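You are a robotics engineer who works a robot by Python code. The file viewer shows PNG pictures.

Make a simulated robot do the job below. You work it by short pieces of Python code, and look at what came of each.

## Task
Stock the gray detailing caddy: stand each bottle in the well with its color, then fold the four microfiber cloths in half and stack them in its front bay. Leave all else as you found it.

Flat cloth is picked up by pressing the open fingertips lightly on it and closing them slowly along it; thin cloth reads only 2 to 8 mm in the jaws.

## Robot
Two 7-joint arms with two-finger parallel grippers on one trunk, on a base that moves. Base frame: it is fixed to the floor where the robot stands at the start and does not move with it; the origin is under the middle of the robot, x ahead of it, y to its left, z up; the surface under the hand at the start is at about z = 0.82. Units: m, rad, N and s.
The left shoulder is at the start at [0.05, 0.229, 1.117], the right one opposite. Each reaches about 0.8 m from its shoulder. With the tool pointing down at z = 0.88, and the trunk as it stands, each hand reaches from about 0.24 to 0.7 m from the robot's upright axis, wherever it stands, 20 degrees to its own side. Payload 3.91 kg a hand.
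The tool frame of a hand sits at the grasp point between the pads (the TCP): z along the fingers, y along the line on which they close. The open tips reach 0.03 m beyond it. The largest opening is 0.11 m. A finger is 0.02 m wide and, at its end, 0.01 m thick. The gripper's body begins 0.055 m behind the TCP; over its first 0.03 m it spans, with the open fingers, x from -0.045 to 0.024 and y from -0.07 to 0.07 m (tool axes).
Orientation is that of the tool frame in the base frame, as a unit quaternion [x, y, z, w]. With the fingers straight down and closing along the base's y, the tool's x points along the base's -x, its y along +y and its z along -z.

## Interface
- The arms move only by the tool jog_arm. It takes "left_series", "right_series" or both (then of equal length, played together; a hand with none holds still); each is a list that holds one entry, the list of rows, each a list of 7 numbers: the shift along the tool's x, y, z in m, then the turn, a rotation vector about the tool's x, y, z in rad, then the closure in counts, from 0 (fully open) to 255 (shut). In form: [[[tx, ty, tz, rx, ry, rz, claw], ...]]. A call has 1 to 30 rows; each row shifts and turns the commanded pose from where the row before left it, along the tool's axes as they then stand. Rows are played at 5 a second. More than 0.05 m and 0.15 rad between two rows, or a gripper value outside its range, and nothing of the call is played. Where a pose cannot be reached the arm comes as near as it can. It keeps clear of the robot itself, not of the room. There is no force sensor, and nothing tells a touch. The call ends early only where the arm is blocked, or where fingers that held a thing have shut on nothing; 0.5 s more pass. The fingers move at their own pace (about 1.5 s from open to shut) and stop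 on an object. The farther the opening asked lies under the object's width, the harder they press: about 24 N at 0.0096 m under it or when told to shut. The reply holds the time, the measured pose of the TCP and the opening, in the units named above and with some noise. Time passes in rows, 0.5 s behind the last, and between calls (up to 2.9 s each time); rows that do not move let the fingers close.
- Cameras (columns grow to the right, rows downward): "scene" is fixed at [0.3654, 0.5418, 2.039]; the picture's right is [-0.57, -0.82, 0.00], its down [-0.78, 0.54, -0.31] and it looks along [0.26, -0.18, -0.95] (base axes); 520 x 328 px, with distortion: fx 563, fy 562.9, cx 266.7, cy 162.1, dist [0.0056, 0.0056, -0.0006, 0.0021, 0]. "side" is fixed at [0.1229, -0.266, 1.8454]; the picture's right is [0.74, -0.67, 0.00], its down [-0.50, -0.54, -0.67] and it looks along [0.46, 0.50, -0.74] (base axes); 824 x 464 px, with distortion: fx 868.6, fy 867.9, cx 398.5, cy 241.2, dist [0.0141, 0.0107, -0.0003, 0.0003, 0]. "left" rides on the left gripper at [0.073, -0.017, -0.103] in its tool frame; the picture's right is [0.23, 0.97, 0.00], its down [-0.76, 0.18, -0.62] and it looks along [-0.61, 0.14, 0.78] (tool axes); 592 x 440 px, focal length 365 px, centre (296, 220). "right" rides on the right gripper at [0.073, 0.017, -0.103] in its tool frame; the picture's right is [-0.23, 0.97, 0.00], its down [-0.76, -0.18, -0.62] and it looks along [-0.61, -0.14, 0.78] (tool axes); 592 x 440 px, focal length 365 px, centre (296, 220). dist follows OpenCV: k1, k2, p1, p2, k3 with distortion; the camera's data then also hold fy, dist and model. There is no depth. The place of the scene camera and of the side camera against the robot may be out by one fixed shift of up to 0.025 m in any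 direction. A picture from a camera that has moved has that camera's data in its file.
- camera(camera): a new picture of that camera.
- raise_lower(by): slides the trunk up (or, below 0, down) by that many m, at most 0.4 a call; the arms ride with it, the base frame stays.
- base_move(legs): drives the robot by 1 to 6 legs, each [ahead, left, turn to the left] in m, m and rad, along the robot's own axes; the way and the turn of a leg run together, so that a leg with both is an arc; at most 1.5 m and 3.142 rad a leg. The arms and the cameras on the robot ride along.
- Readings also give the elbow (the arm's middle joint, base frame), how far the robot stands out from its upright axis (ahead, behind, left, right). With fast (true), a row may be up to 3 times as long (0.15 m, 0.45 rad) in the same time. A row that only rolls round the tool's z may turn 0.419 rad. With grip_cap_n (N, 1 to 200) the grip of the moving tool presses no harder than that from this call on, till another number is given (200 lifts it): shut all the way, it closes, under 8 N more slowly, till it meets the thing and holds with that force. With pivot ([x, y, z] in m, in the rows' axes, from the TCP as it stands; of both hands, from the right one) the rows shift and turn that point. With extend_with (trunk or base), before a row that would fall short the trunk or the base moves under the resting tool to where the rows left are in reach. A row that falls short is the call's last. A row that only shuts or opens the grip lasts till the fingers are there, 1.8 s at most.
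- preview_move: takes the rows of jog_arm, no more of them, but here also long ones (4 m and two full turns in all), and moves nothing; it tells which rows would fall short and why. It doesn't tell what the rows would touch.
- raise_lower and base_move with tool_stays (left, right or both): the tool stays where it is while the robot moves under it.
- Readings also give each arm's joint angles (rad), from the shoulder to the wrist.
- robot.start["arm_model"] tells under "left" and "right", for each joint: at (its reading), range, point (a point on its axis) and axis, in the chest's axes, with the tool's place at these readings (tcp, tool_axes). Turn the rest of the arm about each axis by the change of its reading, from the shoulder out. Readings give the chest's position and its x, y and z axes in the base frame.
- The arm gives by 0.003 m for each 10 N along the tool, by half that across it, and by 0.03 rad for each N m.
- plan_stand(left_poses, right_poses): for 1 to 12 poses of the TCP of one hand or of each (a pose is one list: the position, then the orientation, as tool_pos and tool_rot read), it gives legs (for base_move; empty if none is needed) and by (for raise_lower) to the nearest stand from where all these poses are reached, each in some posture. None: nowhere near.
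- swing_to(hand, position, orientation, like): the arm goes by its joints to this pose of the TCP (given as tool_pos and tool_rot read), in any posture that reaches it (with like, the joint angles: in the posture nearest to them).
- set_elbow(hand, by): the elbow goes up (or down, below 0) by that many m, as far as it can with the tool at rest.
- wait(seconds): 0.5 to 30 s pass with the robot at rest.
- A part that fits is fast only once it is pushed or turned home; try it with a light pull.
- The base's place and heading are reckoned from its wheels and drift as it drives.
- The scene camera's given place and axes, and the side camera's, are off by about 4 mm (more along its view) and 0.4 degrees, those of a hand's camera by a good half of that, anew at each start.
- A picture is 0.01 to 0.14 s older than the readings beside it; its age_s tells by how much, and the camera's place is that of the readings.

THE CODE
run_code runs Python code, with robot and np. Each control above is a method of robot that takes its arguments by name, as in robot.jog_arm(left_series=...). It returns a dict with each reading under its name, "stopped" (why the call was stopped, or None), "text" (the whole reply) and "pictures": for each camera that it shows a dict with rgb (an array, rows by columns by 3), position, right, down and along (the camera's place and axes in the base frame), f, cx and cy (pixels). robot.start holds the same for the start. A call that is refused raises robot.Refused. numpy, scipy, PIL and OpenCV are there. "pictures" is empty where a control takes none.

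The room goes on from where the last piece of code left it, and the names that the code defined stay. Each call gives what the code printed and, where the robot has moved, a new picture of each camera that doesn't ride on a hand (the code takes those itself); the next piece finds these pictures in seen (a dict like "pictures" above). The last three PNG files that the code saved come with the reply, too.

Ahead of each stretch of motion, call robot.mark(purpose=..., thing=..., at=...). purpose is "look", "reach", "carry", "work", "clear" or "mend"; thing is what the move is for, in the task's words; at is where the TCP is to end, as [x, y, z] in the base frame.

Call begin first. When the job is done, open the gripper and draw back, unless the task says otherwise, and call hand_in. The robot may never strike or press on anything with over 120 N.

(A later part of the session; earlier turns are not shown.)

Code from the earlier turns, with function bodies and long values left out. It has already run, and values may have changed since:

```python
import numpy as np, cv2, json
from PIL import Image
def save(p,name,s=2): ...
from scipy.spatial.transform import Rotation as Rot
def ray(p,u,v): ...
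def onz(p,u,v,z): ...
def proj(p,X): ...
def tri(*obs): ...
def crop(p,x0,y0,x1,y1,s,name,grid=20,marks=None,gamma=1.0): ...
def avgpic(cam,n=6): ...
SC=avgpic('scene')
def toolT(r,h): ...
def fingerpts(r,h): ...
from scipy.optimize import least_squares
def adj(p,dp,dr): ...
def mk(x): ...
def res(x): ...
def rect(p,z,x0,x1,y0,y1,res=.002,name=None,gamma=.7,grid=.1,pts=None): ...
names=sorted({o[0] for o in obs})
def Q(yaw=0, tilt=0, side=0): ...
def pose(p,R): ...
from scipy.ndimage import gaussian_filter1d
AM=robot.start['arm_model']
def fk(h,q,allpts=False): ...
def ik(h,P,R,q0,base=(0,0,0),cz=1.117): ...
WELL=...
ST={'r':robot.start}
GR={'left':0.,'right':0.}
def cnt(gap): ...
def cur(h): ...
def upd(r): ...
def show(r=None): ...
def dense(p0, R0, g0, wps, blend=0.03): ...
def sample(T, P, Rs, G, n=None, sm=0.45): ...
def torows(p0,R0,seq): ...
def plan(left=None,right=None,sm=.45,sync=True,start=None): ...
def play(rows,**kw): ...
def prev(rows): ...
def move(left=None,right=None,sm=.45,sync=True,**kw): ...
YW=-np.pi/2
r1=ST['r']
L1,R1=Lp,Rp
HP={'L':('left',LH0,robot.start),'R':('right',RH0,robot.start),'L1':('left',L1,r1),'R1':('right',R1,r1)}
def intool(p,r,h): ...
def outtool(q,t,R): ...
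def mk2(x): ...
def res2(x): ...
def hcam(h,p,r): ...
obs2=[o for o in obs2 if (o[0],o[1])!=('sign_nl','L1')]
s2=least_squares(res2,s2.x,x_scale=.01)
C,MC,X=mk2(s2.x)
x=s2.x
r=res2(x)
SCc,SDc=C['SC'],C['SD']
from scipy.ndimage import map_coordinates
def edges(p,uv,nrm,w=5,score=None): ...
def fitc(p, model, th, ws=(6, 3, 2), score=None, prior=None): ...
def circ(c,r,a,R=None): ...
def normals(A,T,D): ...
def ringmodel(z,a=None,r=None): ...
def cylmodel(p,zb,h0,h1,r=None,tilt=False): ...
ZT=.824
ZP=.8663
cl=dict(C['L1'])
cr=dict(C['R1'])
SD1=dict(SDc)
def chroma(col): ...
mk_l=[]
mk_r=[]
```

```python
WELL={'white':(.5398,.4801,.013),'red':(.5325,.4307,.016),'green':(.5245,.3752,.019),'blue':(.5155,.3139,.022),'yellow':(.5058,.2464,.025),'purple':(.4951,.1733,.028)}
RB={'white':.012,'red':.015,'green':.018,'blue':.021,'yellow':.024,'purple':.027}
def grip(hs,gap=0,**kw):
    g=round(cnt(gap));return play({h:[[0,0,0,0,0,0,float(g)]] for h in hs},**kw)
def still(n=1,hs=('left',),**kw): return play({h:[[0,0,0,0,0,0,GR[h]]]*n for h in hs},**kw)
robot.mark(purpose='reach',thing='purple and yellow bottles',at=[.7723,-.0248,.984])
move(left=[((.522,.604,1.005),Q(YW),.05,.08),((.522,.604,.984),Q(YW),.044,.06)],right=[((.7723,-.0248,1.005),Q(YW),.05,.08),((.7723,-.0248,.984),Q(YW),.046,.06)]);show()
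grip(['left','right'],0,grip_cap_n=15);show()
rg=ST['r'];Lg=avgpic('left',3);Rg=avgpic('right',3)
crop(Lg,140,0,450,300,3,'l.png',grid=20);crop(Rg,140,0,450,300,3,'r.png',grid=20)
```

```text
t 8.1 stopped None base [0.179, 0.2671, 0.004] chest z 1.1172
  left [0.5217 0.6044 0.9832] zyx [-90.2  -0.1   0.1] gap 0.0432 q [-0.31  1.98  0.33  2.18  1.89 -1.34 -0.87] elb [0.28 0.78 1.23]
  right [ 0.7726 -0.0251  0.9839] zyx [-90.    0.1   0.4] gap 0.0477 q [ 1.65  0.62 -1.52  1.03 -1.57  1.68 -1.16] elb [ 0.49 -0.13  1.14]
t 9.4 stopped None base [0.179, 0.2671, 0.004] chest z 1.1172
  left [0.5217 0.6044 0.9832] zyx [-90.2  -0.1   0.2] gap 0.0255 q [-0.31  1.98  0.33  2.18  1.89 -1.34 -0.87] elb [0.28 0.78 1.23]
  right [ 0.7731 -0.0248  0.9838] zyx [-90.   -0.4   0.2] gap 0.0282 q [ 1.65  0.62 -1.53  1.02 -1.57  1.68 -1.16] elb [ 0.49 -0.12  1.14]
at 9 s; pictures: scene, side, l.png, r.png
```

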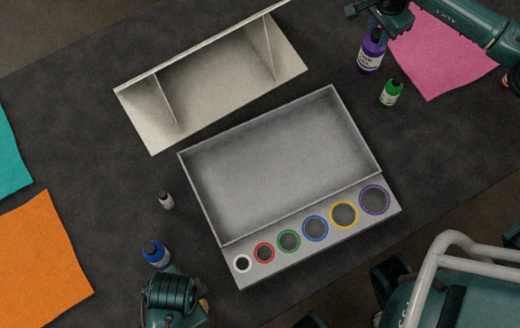

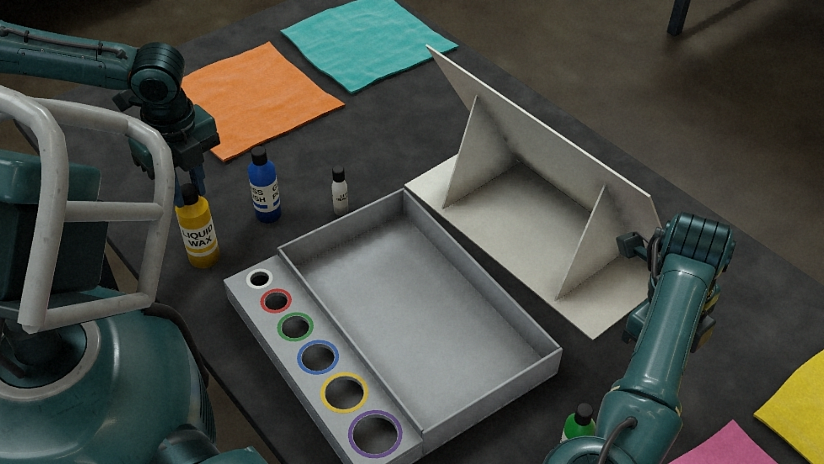

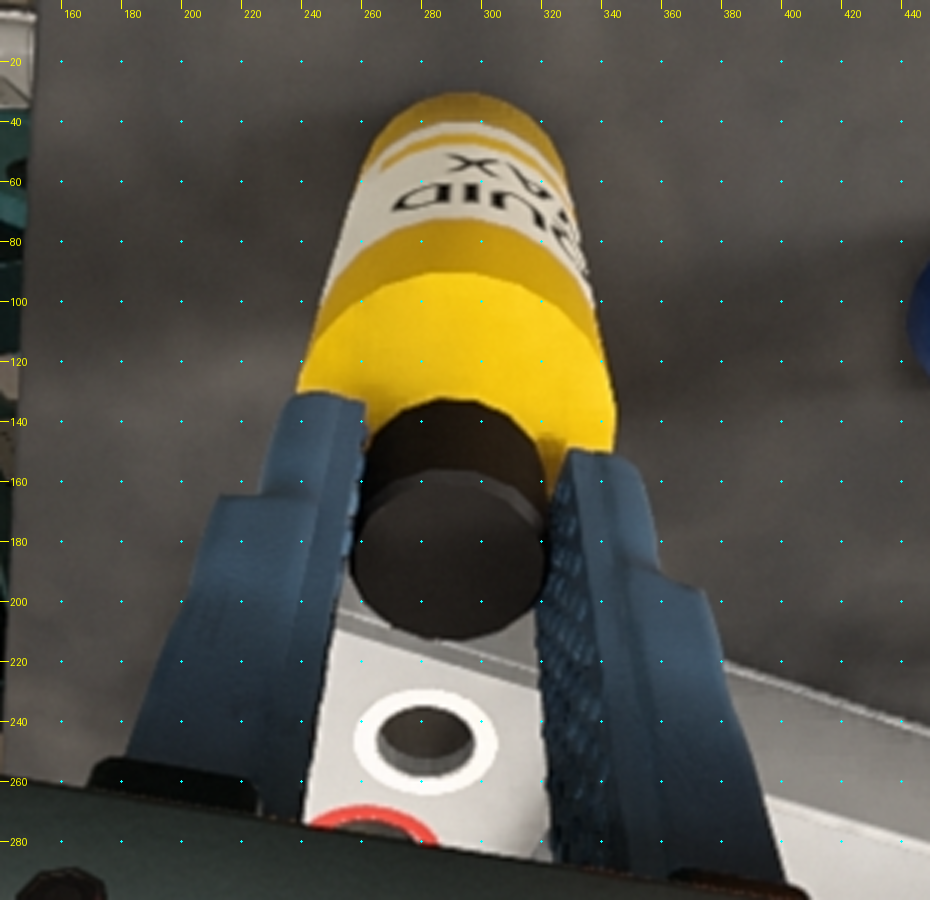

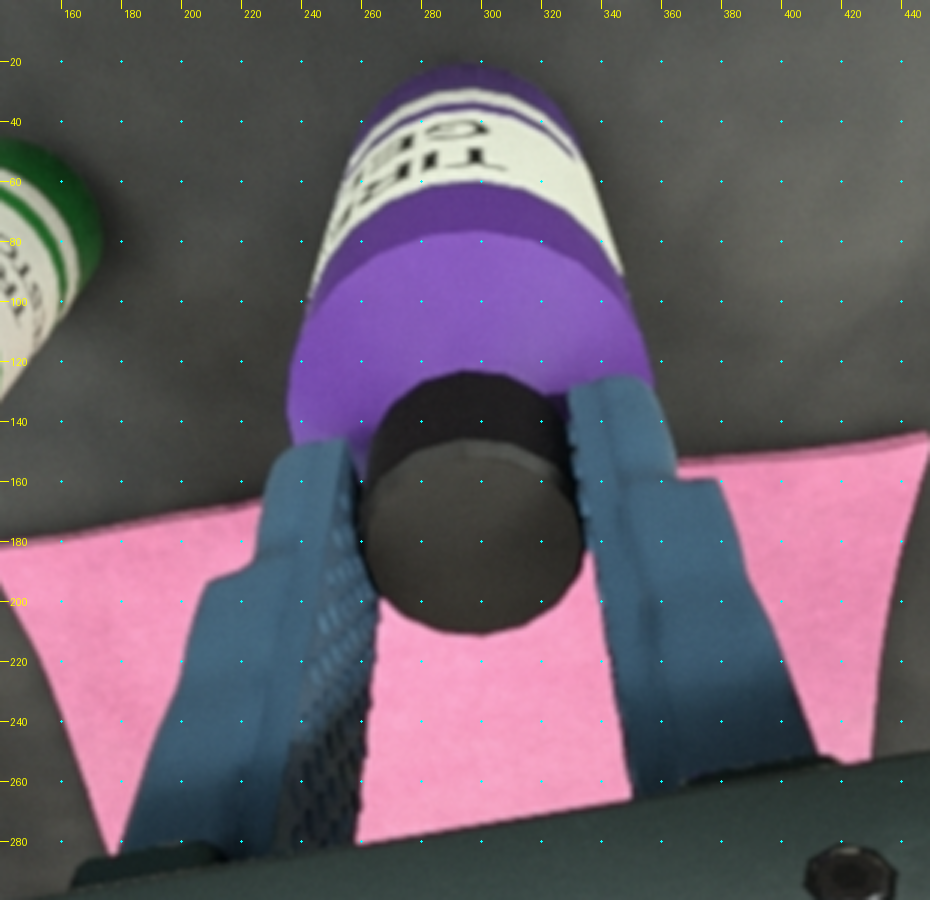

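```python
robot.mark(purpose='carry',thing='purple bottle',at=[.497,.1735,.989])
rows=plan(right=[((.7723,-.0248,1.045),None,None,.14),((.73,.085,1.066),None,None,.2),((.497,.1735,1.066),Q(YW),None,.22),((.497,.1735,1.033),None,None,.08)])
print(prev(rows));play(rows);show()
Rp=avgpic('right',4);crop(Rp,180,0,410,200,5,'r.png',grid=20)
```

```text
every row is in reach
t 13.0 stopped None base [0.179, 0.2671, 0.004] chest z 1.117
  left [0.5219 0.6044 0.9832] zyx [-90.2  -0.1   0.1] gap 0.0255 q [-0.31  1.98  0.33  2.18  1.89 -1.34 -0.87] elb [0.28 0.78 1.23]
  right [0.4961 0.1732 1.0347] zyx [-90.1   0.2  -0.2] gap 0.0282 q [ 1.81  0.62 -1.43  2.17 -1.24  1.69  0.02] elb [ 0.48 -0.12  1.18]
at 13 s; pictures: scene, side, r.png
```

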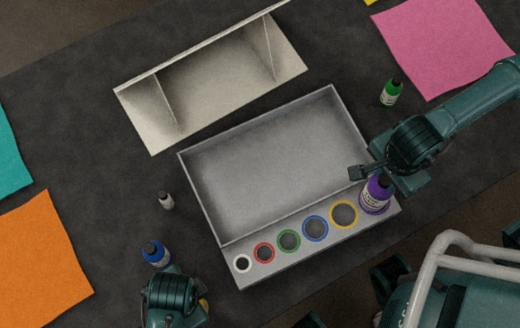

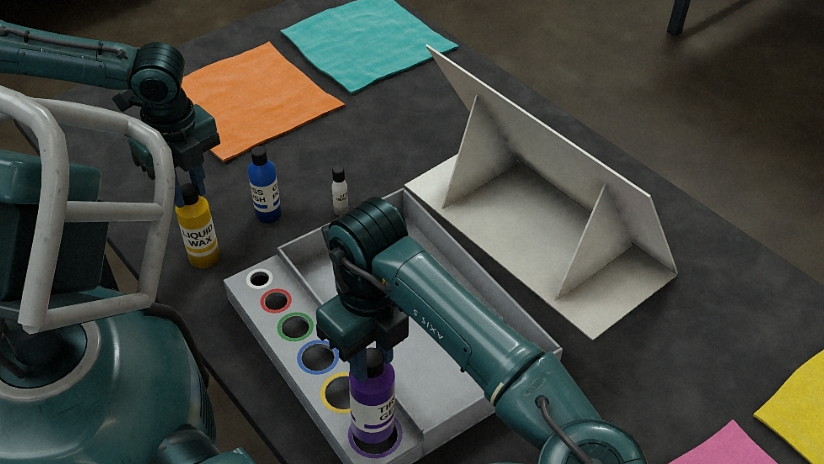

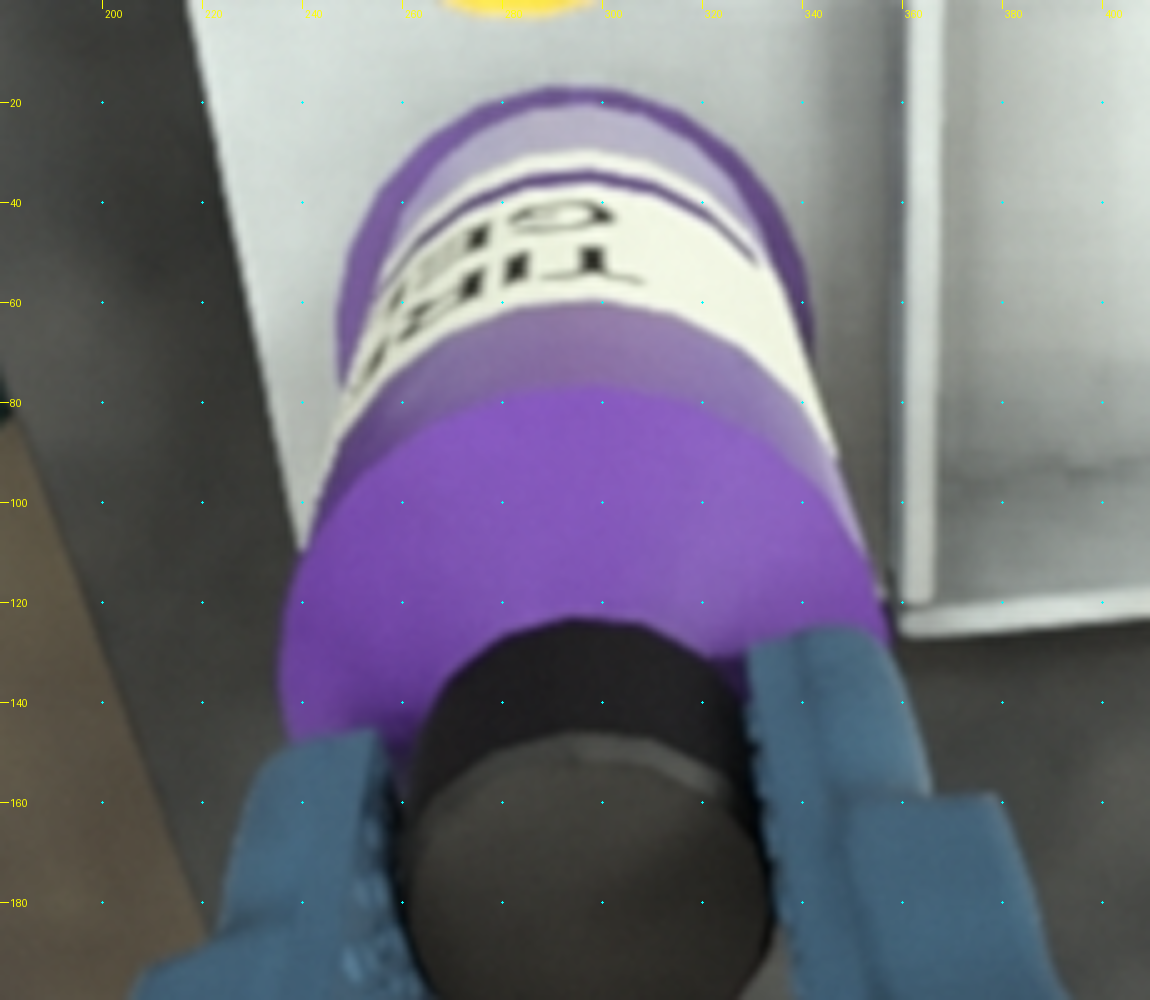

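```python
def arcmodel(p,z,r,span,n=40):
    def m(th):
        v=p['position'][:2]-th[:2];a0=np.arctan2(v[1],v[0])
        A,T,D=circ([th[0],th[1],z],r if len(th)<3 else th[2],a0+np.linspace(-span,span,n));return A,normals(A,T,D)
    return m
def fixed(c,n=5):
    q=dict(SDc if c=='side' else SCc);q['rgb']=avgpic(c,n)['rgb'];return q
def align(h,col,drop,pic,dz=0,ring0=None,bot0=None,sc=None,sp=1.25,ws=(4,2,1.5),wb=(2.5,1.5)):
    p=hcam(h,pic,ST['r']);t,R=cur(h);zb=t[2]-drop;w=WELL[col]
    ring0=ring0 if ring0 is not None else t[:2];bot0=bot0 if bot0 is not None else t[:2]
    tr,e1,q1=fitc(p,arcmodel(p,ZP+dz,w[2]+.0063,1.5),ring0,ws=ws,score=sc)
    tb,e2,q2=fitc(p,arcmodel(p,zb,RB[col],sp),bot0,ws=wb)
    tr3=fitc(p,arcmodel(p,ZP+dz,0,1.7),[*tr,w[2]+.0063],ws=(1.5,),score=sc)[0];tb3=fitc(p,arcmodel(p,zb,0,sp),[*tb,RB[col]],ws=(1.5,))[0]
    print('tcp',t,'zb',round(zb,4),'ring',tr,round(q1,2),tr3,'foot',tb,round(q2,2),tb3,'-> shift',tr-tb)
    crop(p,220,0,370,130,8,'h.png',grid=0,marks=list(e1)+list(e2))
    return tr,tb,p
tr,tb,p=align('right','purple',.160,Rp,dz=-.001,ring0=(.4955,.171),bot0=(.4965,.173))
S=fixed('side');zb=cur('right')[0][2]-.160+.001
a,e1,q=fitc(S,arcmodel(S,ZP,.0343,1.8),WELL['purple'][:2],ws=(2,1.5));b_,e2,q2=fitc(S,arcmodel(S,zb,.027,1.3),WELL['purple'][:2],ws=(3,1.5))
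print(a,b_,a-b_,q,q2);crop(S,330,380,420,464,11,'a.png',grid=0,marks=list(e1)+list(e2),gamma=.7)
```

```text
tcp [0.4961 0.1732 1.0347] zb 0.8747 ring [0.4941 0.1688] 0.26 [0.4936 0.1685 0.0343] foot [0.4952 0.1741] 0.1 [0.495  0.1745 0.0269] -> shift [-0.0011 -0.0053]
[0.4953 0.1736] [0.4919 0.1695] [0.0034 0.004 ] 0.10618992146545628 0.1468023161058632
at 13 s; pictures: h.png, a.png
```

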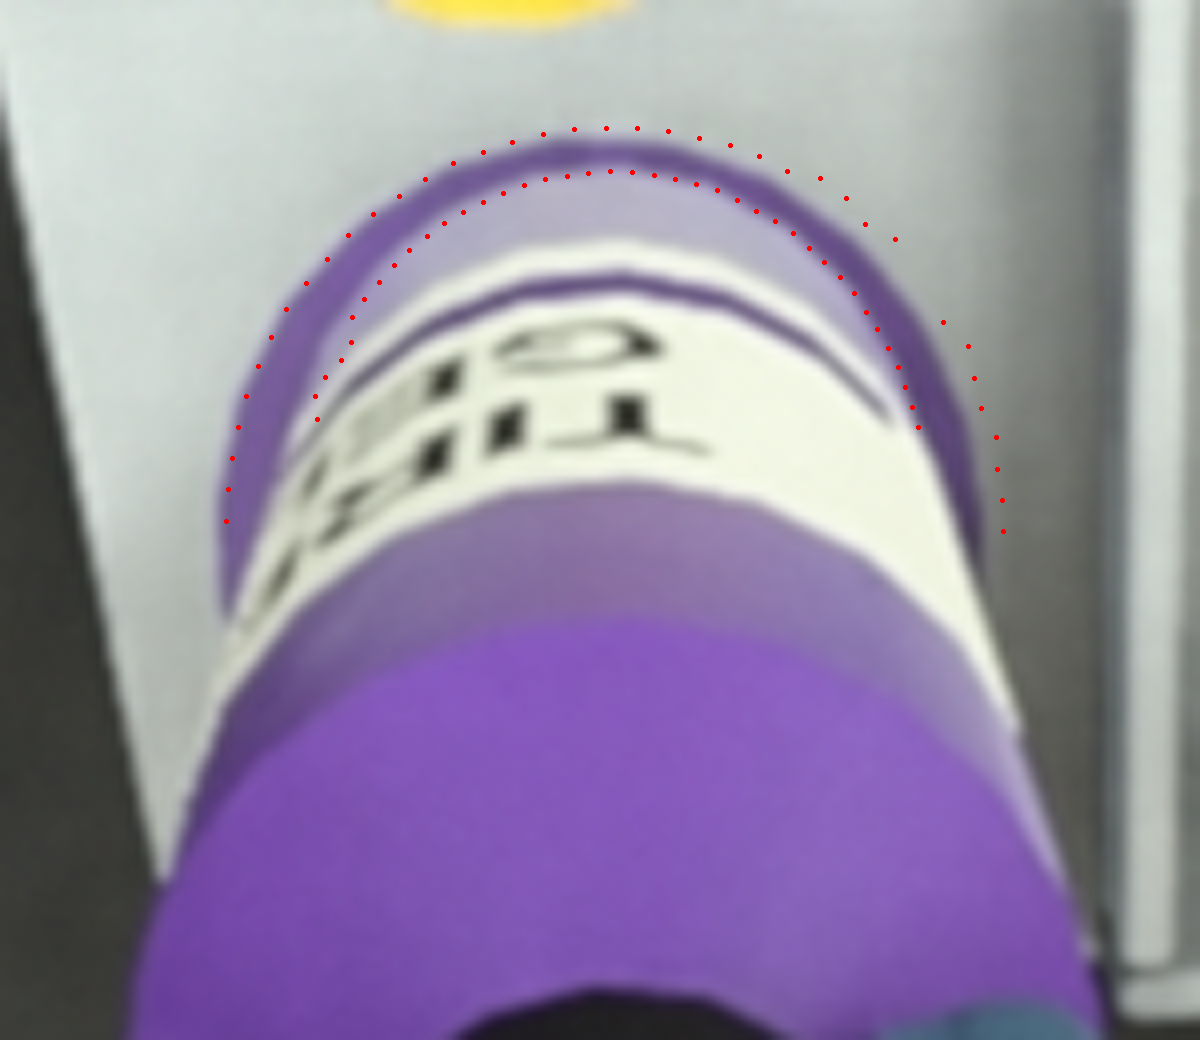

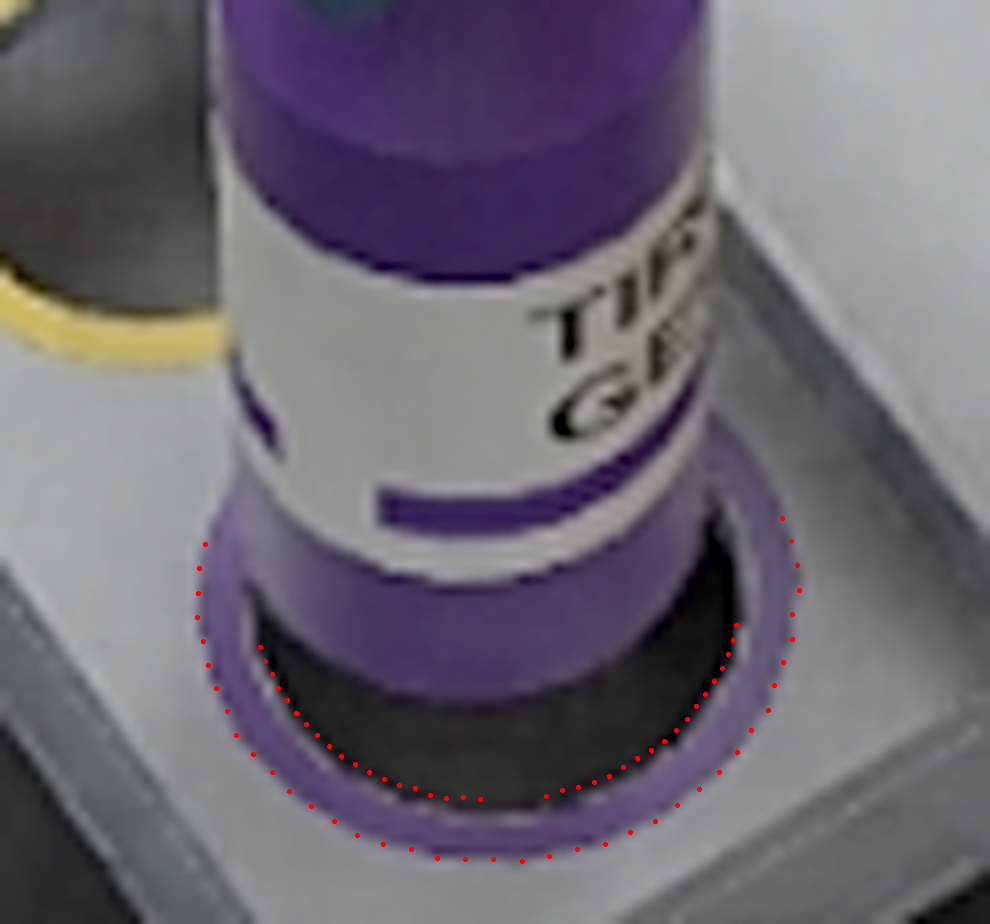

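```python
purp=lambda c:(c[...,2]-c[...,1])*3
p=hcam('right',Rp,ST['r']);t,R=cur('right');zb=t[2]-.160
tr,e1,q1=fitc(p,arcmodel(p,ZP-.001,.0343,1.7),(.492,.168),ws=(5,3,2));print(tr,q1,fitc(p,arcmodel(p,ZP-.001,0,1.7),[*tr,.0343],ws=(2,))[0])
tb,e2,q2=fitc(p,arcmodel(p,zb,.027,1.1),(.494,.174),ws=(3,2),score=lambda c:c[...,1]);print(tb,q2,fitc(p,arcmodel(p,zb,0,1.1),[*tb,.027],ws=(2,),score=lambda c:c[...,1])[0],'shift',tr-tb)
crop(p,220,0,370,130,8,'h.png',grid=0,marks=list(e1)+list(e2))
a,e3,q=fitc(S,arcmodel(S,ZP,.0343,1.8),WELL['purple'][:2],ws=(2,1.5));b_,e4,q2=fitc(S,arcmodel(S,zb+.001,.027,1.3),(.498,.181),ws=(3,1.5),score=purp)
print(a,b_,a-b_,q,q2,fitc(S,arcmodel(S,zb+.001,0,1.3),[*b_,.027],ws=(1.5,),score=purp)[0]);crop(S,330,380,420,464,11,'a.png',grid=0,marks=list(e3)+list(e4),gamma=.7)
def rad_err(p,e,c,r):
    return np.array([np.linalg.norm(onz(p,u,v,c[2])[:2]-c[:2])-r for u,v in e])
def f(x):
    return np.r_[rad_err(p,e2,np.r_[tr+x[:2],ZP-.001+x[2]],x[3]),rad_err(S,e4,np.r_[a+x[:2],ZP+x[2]],x[3])]*1000
s=least_squares(f,[0,.005,.01,.027],loss='soft_l1',f_scale=.3,x_scale=.001);print('foot rel ring, r',s.x,np.std(s.fun))
```

```text
[0.4925 0.1681] 0.13645552064331984 [0.4926 0.1682 0.0342]
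[0.4947 0.1746] 0.09462272032669619 [0.4946 0.1745 0.0271] shift [-0.0021 -0.0065]
[0.4953 0.1736] [0.4985 0.1812] [-0.0032 -0.0076] 0.10618992146545628 0.06900167710097194 [0.4982 0.1807 0.0266]
foot rel ring, r [0.0023 0.0068 0.0112 0.0269] 0.19559322207682256
at 13 s; pictures: h.png, a.png
```

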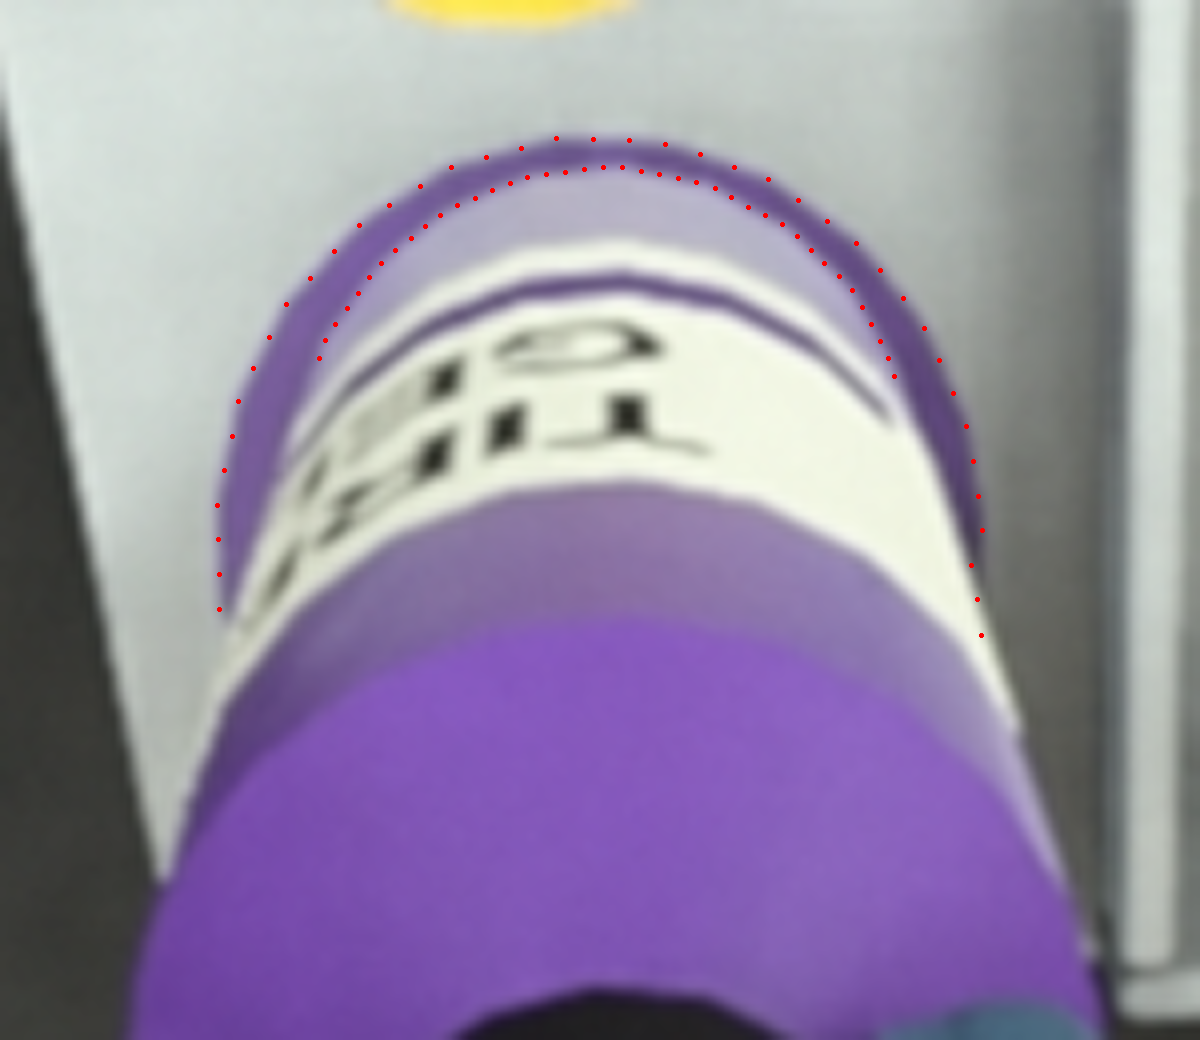

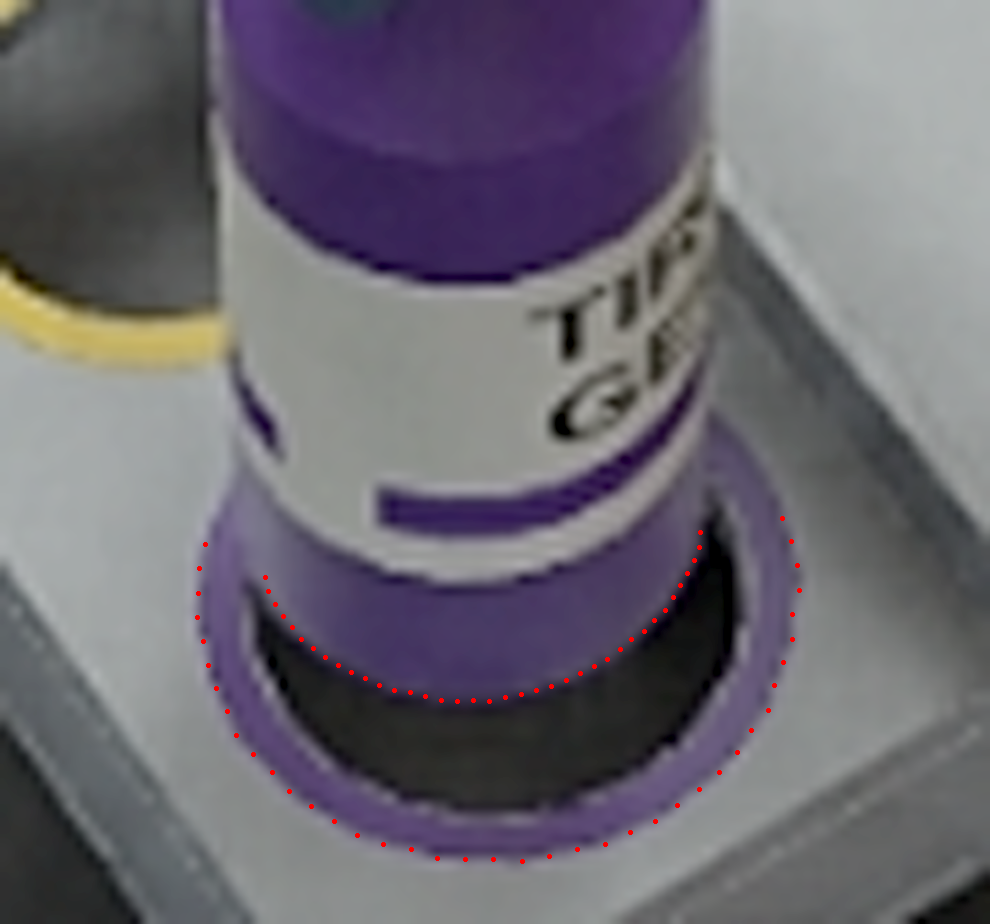

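```python
def rel(h,pts,sm=.3,**kw):
    p,R=cur(h);return move(**{h:[(p+np.array(d),None,None,v) for d,v in pts]},sm=sm,**kw)
SCORE={'purple':purp,'yellow':lambda c:(c[...,0]+c[...,1]-2*c[...,2])*1.0,'blue':lambda c:(c[...,2]-c[...,0])*2,'green':lambda c:(2*c[...,1]-c[...,0]-c[...,2])*1.5,'red':lambda c:(c[...,0]-c[...,1])*2,'white':lambda c:c.mean(-1)}
def joint(h,col,hgt,ring0,foot0,side0=None,fs=None,rs=None,dz=0,sp=1.1,wr=(3,2),wf=(2.5,1.5),cam='side',ss=None,rspan=1.6):
    p=hcam(h,avgpic(h,4),ST['r']);w=WELL[col];ro=w[2]+.0063;zp=ZP+dz
    tr,e1,q1=fitc(p,arcmodel(p,zp,ro,rspan),ring0,ws=wr,score=rs)
    tb,e2,q2=fitc(p,arcmodel(p,zp+hgt,RB[col],sp),foot0,ws=wf,score=fs)
    print('hand: ring',tr,round(q1,2),'foot',tb,round(q2,2),'foot-ring',tb-tr,'tcp',cur(h)[0])
    u=proj(p,[*tr,zp]).astype(int);I=Image.new('RGB',(1500,800));I.paste(crop(p,u[0]-60,u[1]-60,u[0]+60,u[1]+50,7,None,grid=0,marks=list(e1)+list(e2)),(0,0))
    out=tb-tr
    if cam:
        S=fixed(cam);a=np.array(w[:2])
        a2,e3,q=fitc(S,arcmodel(S,ZP,ro,1.6),a,ws=(1.5,1.5));b_,e4,q2=fitc(S,arcmodel(S,ZP+hgt,RB[col],1.2),a+(tb-tr if side0 is None else side0),ws=(2,1.5),score=ss or SCORE[col])
        def f(x): return np.r_[rad_err(p,e2,np.r_[tr+x[:2],zp+x[2]],RB[col]),rad_err(S,e4,np.r_[a2+x[:2],ZP+x[2]],RB[col])]*1000
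        s=least_squares(f,[*(tb-tr),hgt],loss='soft_l1',f_scale=.3,x_scale=.001);print('side: ring moved',a2-a,'foot-ring',b_-a2,round(q2,2),' JOINT',s.x,round(np.std(s.fun),2));out=s.x
        u=proj(S,[*a,ZP]).astype(int);I.paste(crop(S,u[0]-32,u[1]-45,u[0]+32,u[1]+30,10,None,grid=0,marks=list(e3)+list(e4),gamma=.7),(850,0))
    I.save('h.png');return out
rel('right',[((-.0023,-.0068,-.007),.03)]);show()
o=joint('right','purple',.004,(.4925,.168),(.4925,.168),fs=lambda c:c[...,1],dz=-.001)
```

```text
t 14.1 stopped None base [0.1791, 0.2671, 0.004] chest z 1.1169
  left [0.5219 0.6043 0.9832] zyx [-90.2  -0.1   0.1] gap 0.0255 q [-0.31  1.98  0.33  2.18  1.89 -1.34 -0.87] elb [0.28 0.78 1.23]
  right [0.4944 0.1659 1.0276] zyx [-90.1   0.2  -0.2] gap 0.0282 q [ 1.8   0.65 -1.43  2.2  -1.26  1.68  0.01] elb [ 0.48 -0.13  1.18]
hand: ring [0.4925 0.1685] 0.13 foot [0.4929 0.1677] 0.09 foot-ring [ 0.0003 -0.0008] tcp [0.4944 0.1659 1.0276]
side: ring moved [0.0002 0.0003] foot-ring [ 0.0007 -0.0003] 0.11  JOINT [ 0.0004 -0.0007  0.0048] 0.14
at 14 s; pictures: scene, side, h.png
```

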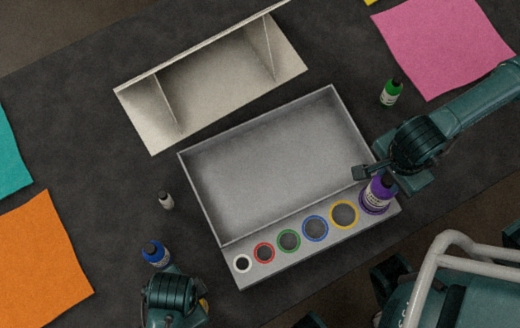

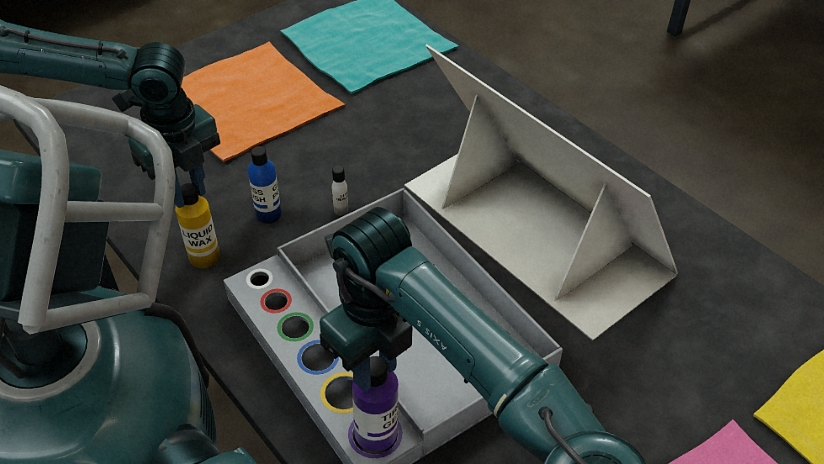

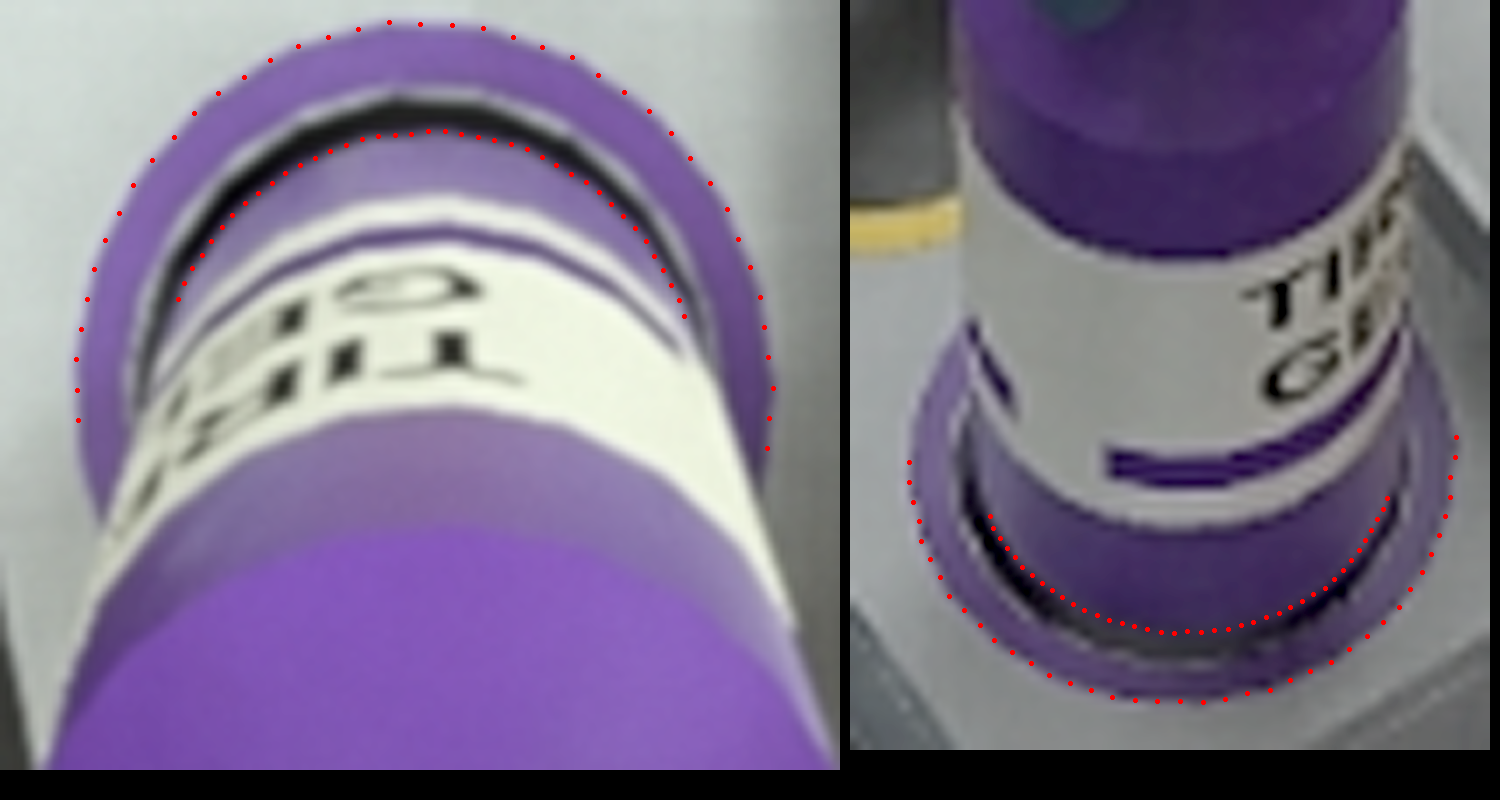

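```python
rel('right',[((-.0004,.0007,-.0015),.015),((-.0004,.0007,-.014),.025)]);show()
Rp=avgpic('right',3);S=fixed('side',3)
I=Image.new('RGB',(1500,1000));I.paste(crop(Rp,220,0,380,220,4.5,None,grid=20),(0,0));I.paste(crop(S,330,340,420,464,8,None,grid=0,gamma=.7),(750,0));I.save('h.png')
```

```text
t 15.6 stopped None base [0.179, 0.2671, 0.004] chest z 1.1169
  left [0.5219 0.6044 0.9832] zyx [-90.2  -0.1   0.1] gap 0.0255 q [-0.31  1.98  0.33  2.18  1.89 -1.34 -0.87] elb [0.28 0.78 1.23]
  right [0.4939 0.1667 1.0138] zyx [-90.1   0.2  -0.3] gap 0.0282 q [ 1.77  0.65 -1.45  2.22 -1.3   1.66  0.02] elb [ 0.48 -0.13  1.17]
at 16 s; pictures: scene, side, h.png
```

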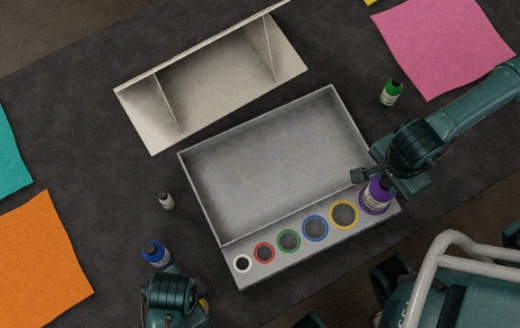

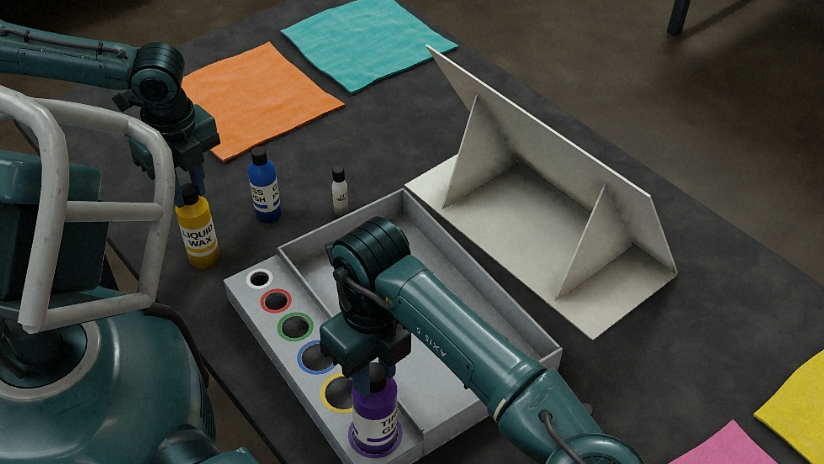

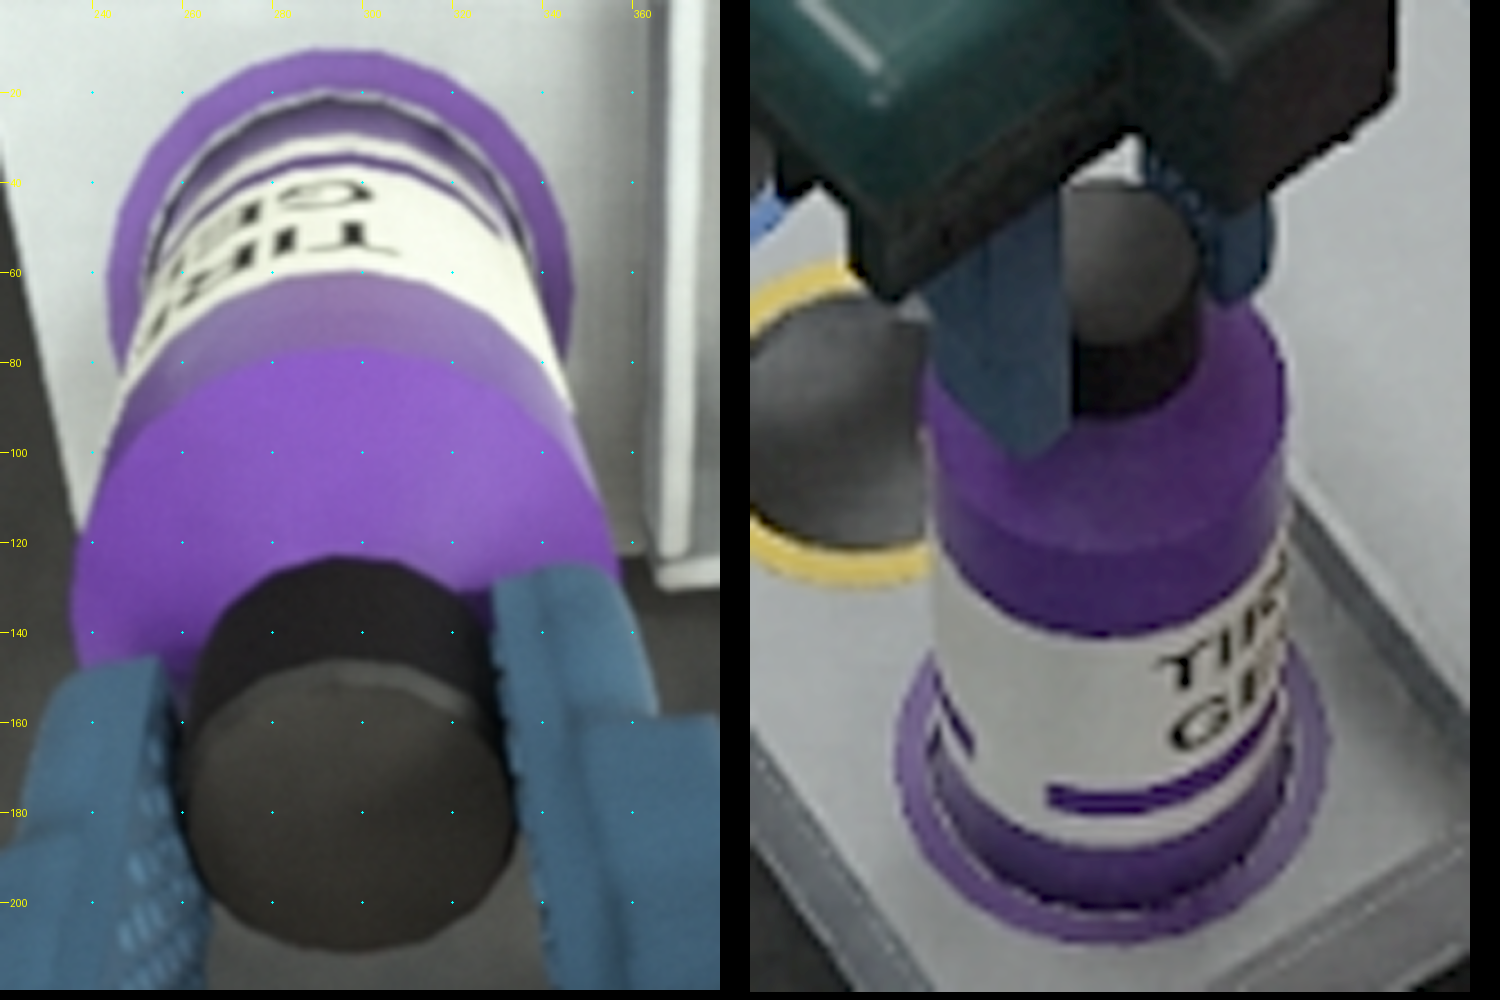

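```python
rel('right',[((0,0,-.027),.04)]);show();Ra=avgpic('right',2)
robot.mark(purpose='clear',thing='purple bottle',at=[.494,.167,1.03])
grip(['right'],.048);show();Rb=avgpic('right',2)
I=Image.new('RGB',(1500,1000));I.paste(crop(Ra,220,0,380,220,4.5,None,grid=20),(0,0));I.paste(crop(Rb,220,0,380,220,4.5,None,grid=20),(750,0));I.save('h.png')
```

```text
t 16.9 stopped None base [0.179, 0.2671, 0.004] chest z 1.117
  left [0.5218 0.6044 0.9832] zyx [-90.2  -0.1   0.2] gap 0.0255 q [-0.31  1.98  0.33  2.18  1.89 -1.34 -0.87] elb [0.28 0.78 1.23]
  right [0.4935 0.1673 0.9879] zyx [-90.1   0.3  -0.2] gap 0.0282 q [ 1.72  0.66 -1.49  2.24 -1.37  1.62  0.03] elb [ 0.48 -0.13  1.16]
t 17.7 stopped None base [0.179, 0.2671, 0.004] chest z 1.1169
  left [0.5218 0.6044 0.9832] zyx [-90.2  -0.1   0.1] gap 0.0255 q [-0.31  1.98  0.33  2.18  1.89 -1.34 -0.87] elb [0.28 0.78 1.23]
  right [0.4936 0.1673 0.9865] zyx [-90.1   0.2  -0.3] gap 0.0483 q [ 1.72  0.65 -1.5   2.24 -1.37  1.62  0.03] elb [ 0.48 -0.13  1.16]
at 18 s; pictures: scene, side, h.png
```

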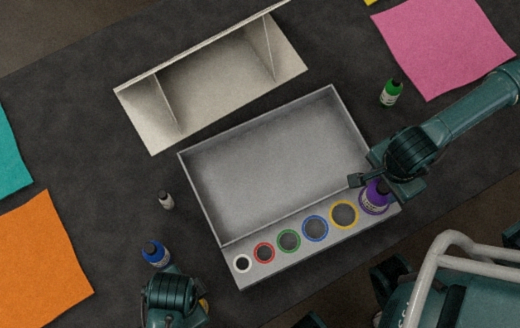

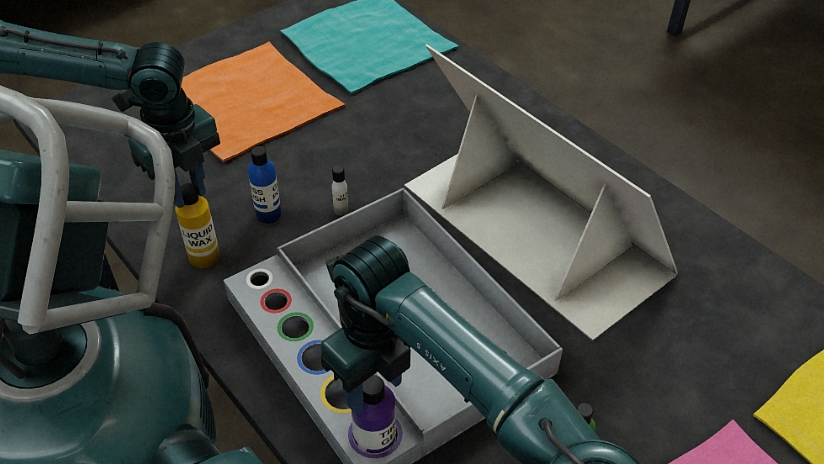

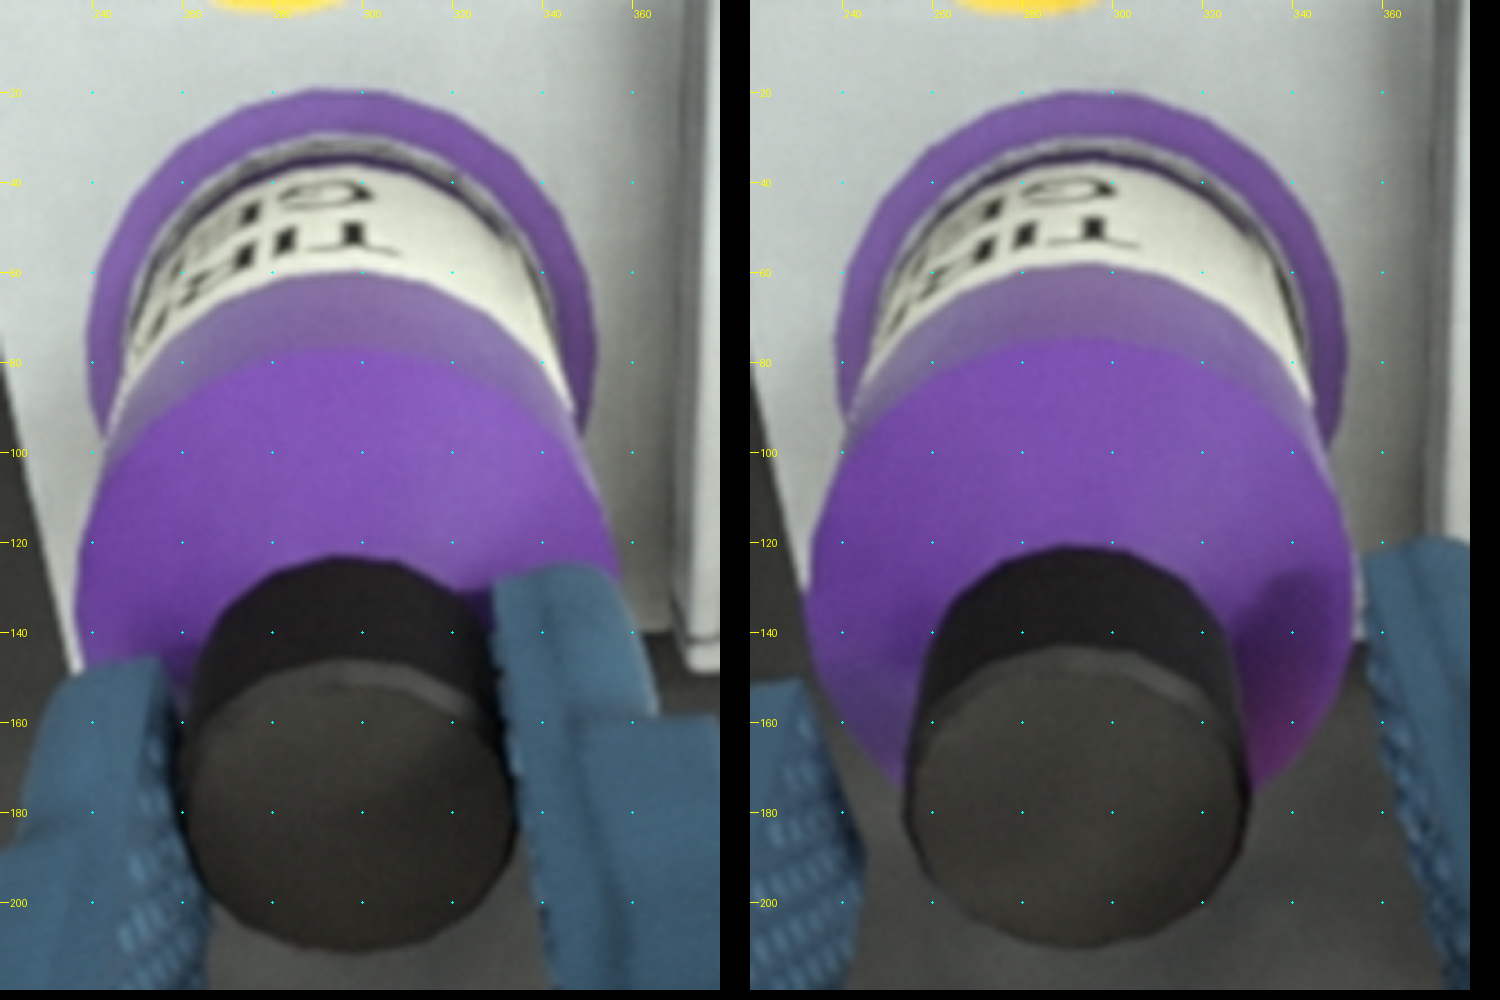

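```python
robot.mark(purpose='carry',thing='yellow bottle',at=[.5075,.244,.988])
pr=cur('right')[0];pl=cur('left')[0]
rows=plan(right=[(pr+[0,0,.045],None,None,.12),((.56,.09,1.04),Q(YW),.05,.2),((.6718,-.0061,1.0),None,.05,.2)],
          left=[(pl+[0,0,.06],None,None,.12),((.52,.55,1.052),None,None,.2),((.5075,.244,1.052),Q(YW),None,.2),((.5075,.244,1.033),None,None,.06)],sync=False)
t=prev(rows);print(t)
if t.startswith('every'):
    play(rows);show()
    Lp=avgpic('left',3);Rp=avgpic('right',3)
    crop(Lp,200,0,390,200,5,'l.png',grid=20);crop(Rp,140,0,450,300,3,'r.png',grid=20)
```

```text
left hand would fall short: row 11, 12, 13, 14 (row 11: joint 1, 2 at its end (1 is at the shoulder); short by 0.026 m and 0.0 rad; another posture of the arm reaches the last pose; with extend_with the robot looks for a place from which the rows are in reach)
at 18 s; pictures: scene, side
```

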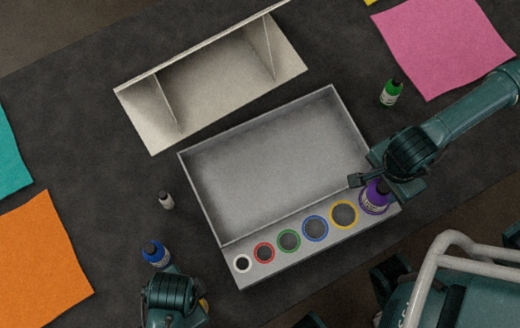

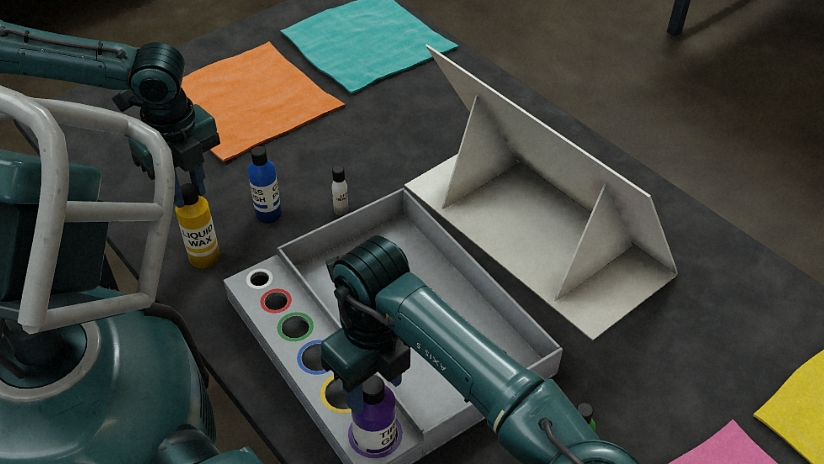

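```python
def basepose(): return ST['r']['robot x, y, heading']
q=np.array(ST['r']['left_joint angles']);P,R=fk('left',q);rg=np.array(AM['left']['range'])
def jac(h,q):
    p0,r0=fk(h,q);J=[]
    for i in range(7):
        d=q.copy();d[i]+=1e-5;p,r=fk(h,d);J.append(np.r_[p-p0,(r*r0.inv()).as_rotvec()]/1e-5)
    return np.array(J).T
nprev=np.array([1,0,0,0,0,0,0.])
for k in range(60):
    J=jac('left',q);n=np.linalg.svd(J)[2][-1];n*=np.sign(n@nprev);nprev=n
    p,r=fk('left',q);q=q+.06*n+np.linalg.pinv(J)@np.r_[P-p,(R*r.inv()).as_rotvec()]
    if k%4==3: print(q.round(2),(fk('left',q,True)[2][3]+[.179,.267,1.117]).round(3))
```

```text
[-0.24  2.1   0.19  2.18  1.97 -1.22 -0.92] [0.286 0.762 1.268]
[-0.21  2.23  0.09  2.18  2.06 -1.1  -0.98] [0.288 0.739 1.301]
[-0.2   2.37  0.01  2.18  2.17 -0.98 -1.07] [0.292 0.713 1.33 ]
[-0.2   2.49 -0.06  2.18  2.29 -0.88 -1.17] [0.298 0.684 1.354]
[-0.21  2.61 -0.12  2.18  2.43 -0.79 -1.28] [0.305 0.655 1.373]
[-0.23  2.72 -0.17  2.18  2.58 -0.72 -1.41] [0.313 0.627 1.386]
[-0.25  2.81 -0.22  2.18  2.74 -0.68 -1.55] [0.321 0.6   1.395]
[-0.28  2.9  -0.26  2.18  2.9  -0.65 -1.7 ] [0.329 0.575 1.4  ]
[-0.3   2.99 -0.31  2.18  3.06 -0.63 -1.84] [0.337 0.55  1.403]
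[-0.33  3.07 -0.35  2.18  3.22 -0.63 -1.99] [0.346 0.526 1.403]
[-0.36  3.15 -0.4   2.18  3.38 -0.65 -2.14] [0.355 0.502 1.401]
[-0.4   3.23 -0.45  2.18  3.54 -0.68 -2.28] [0.365 0.478 1.396]
[-0.44  3.31 -0.51  2.18  3.69 -0.72 -2.42] [0.376 0.453 1.387]
[-0.5   3.4  -0.58  2.18  3.84 -0.78 -2.55] [0.388 0.427 1.375]
[-0.56  3.49 -0.66  2.18  3.97 -0.86 -2.66] [0.4   0.401 1.358]
at 18 s; pictures: none, as the robot has not moved
```

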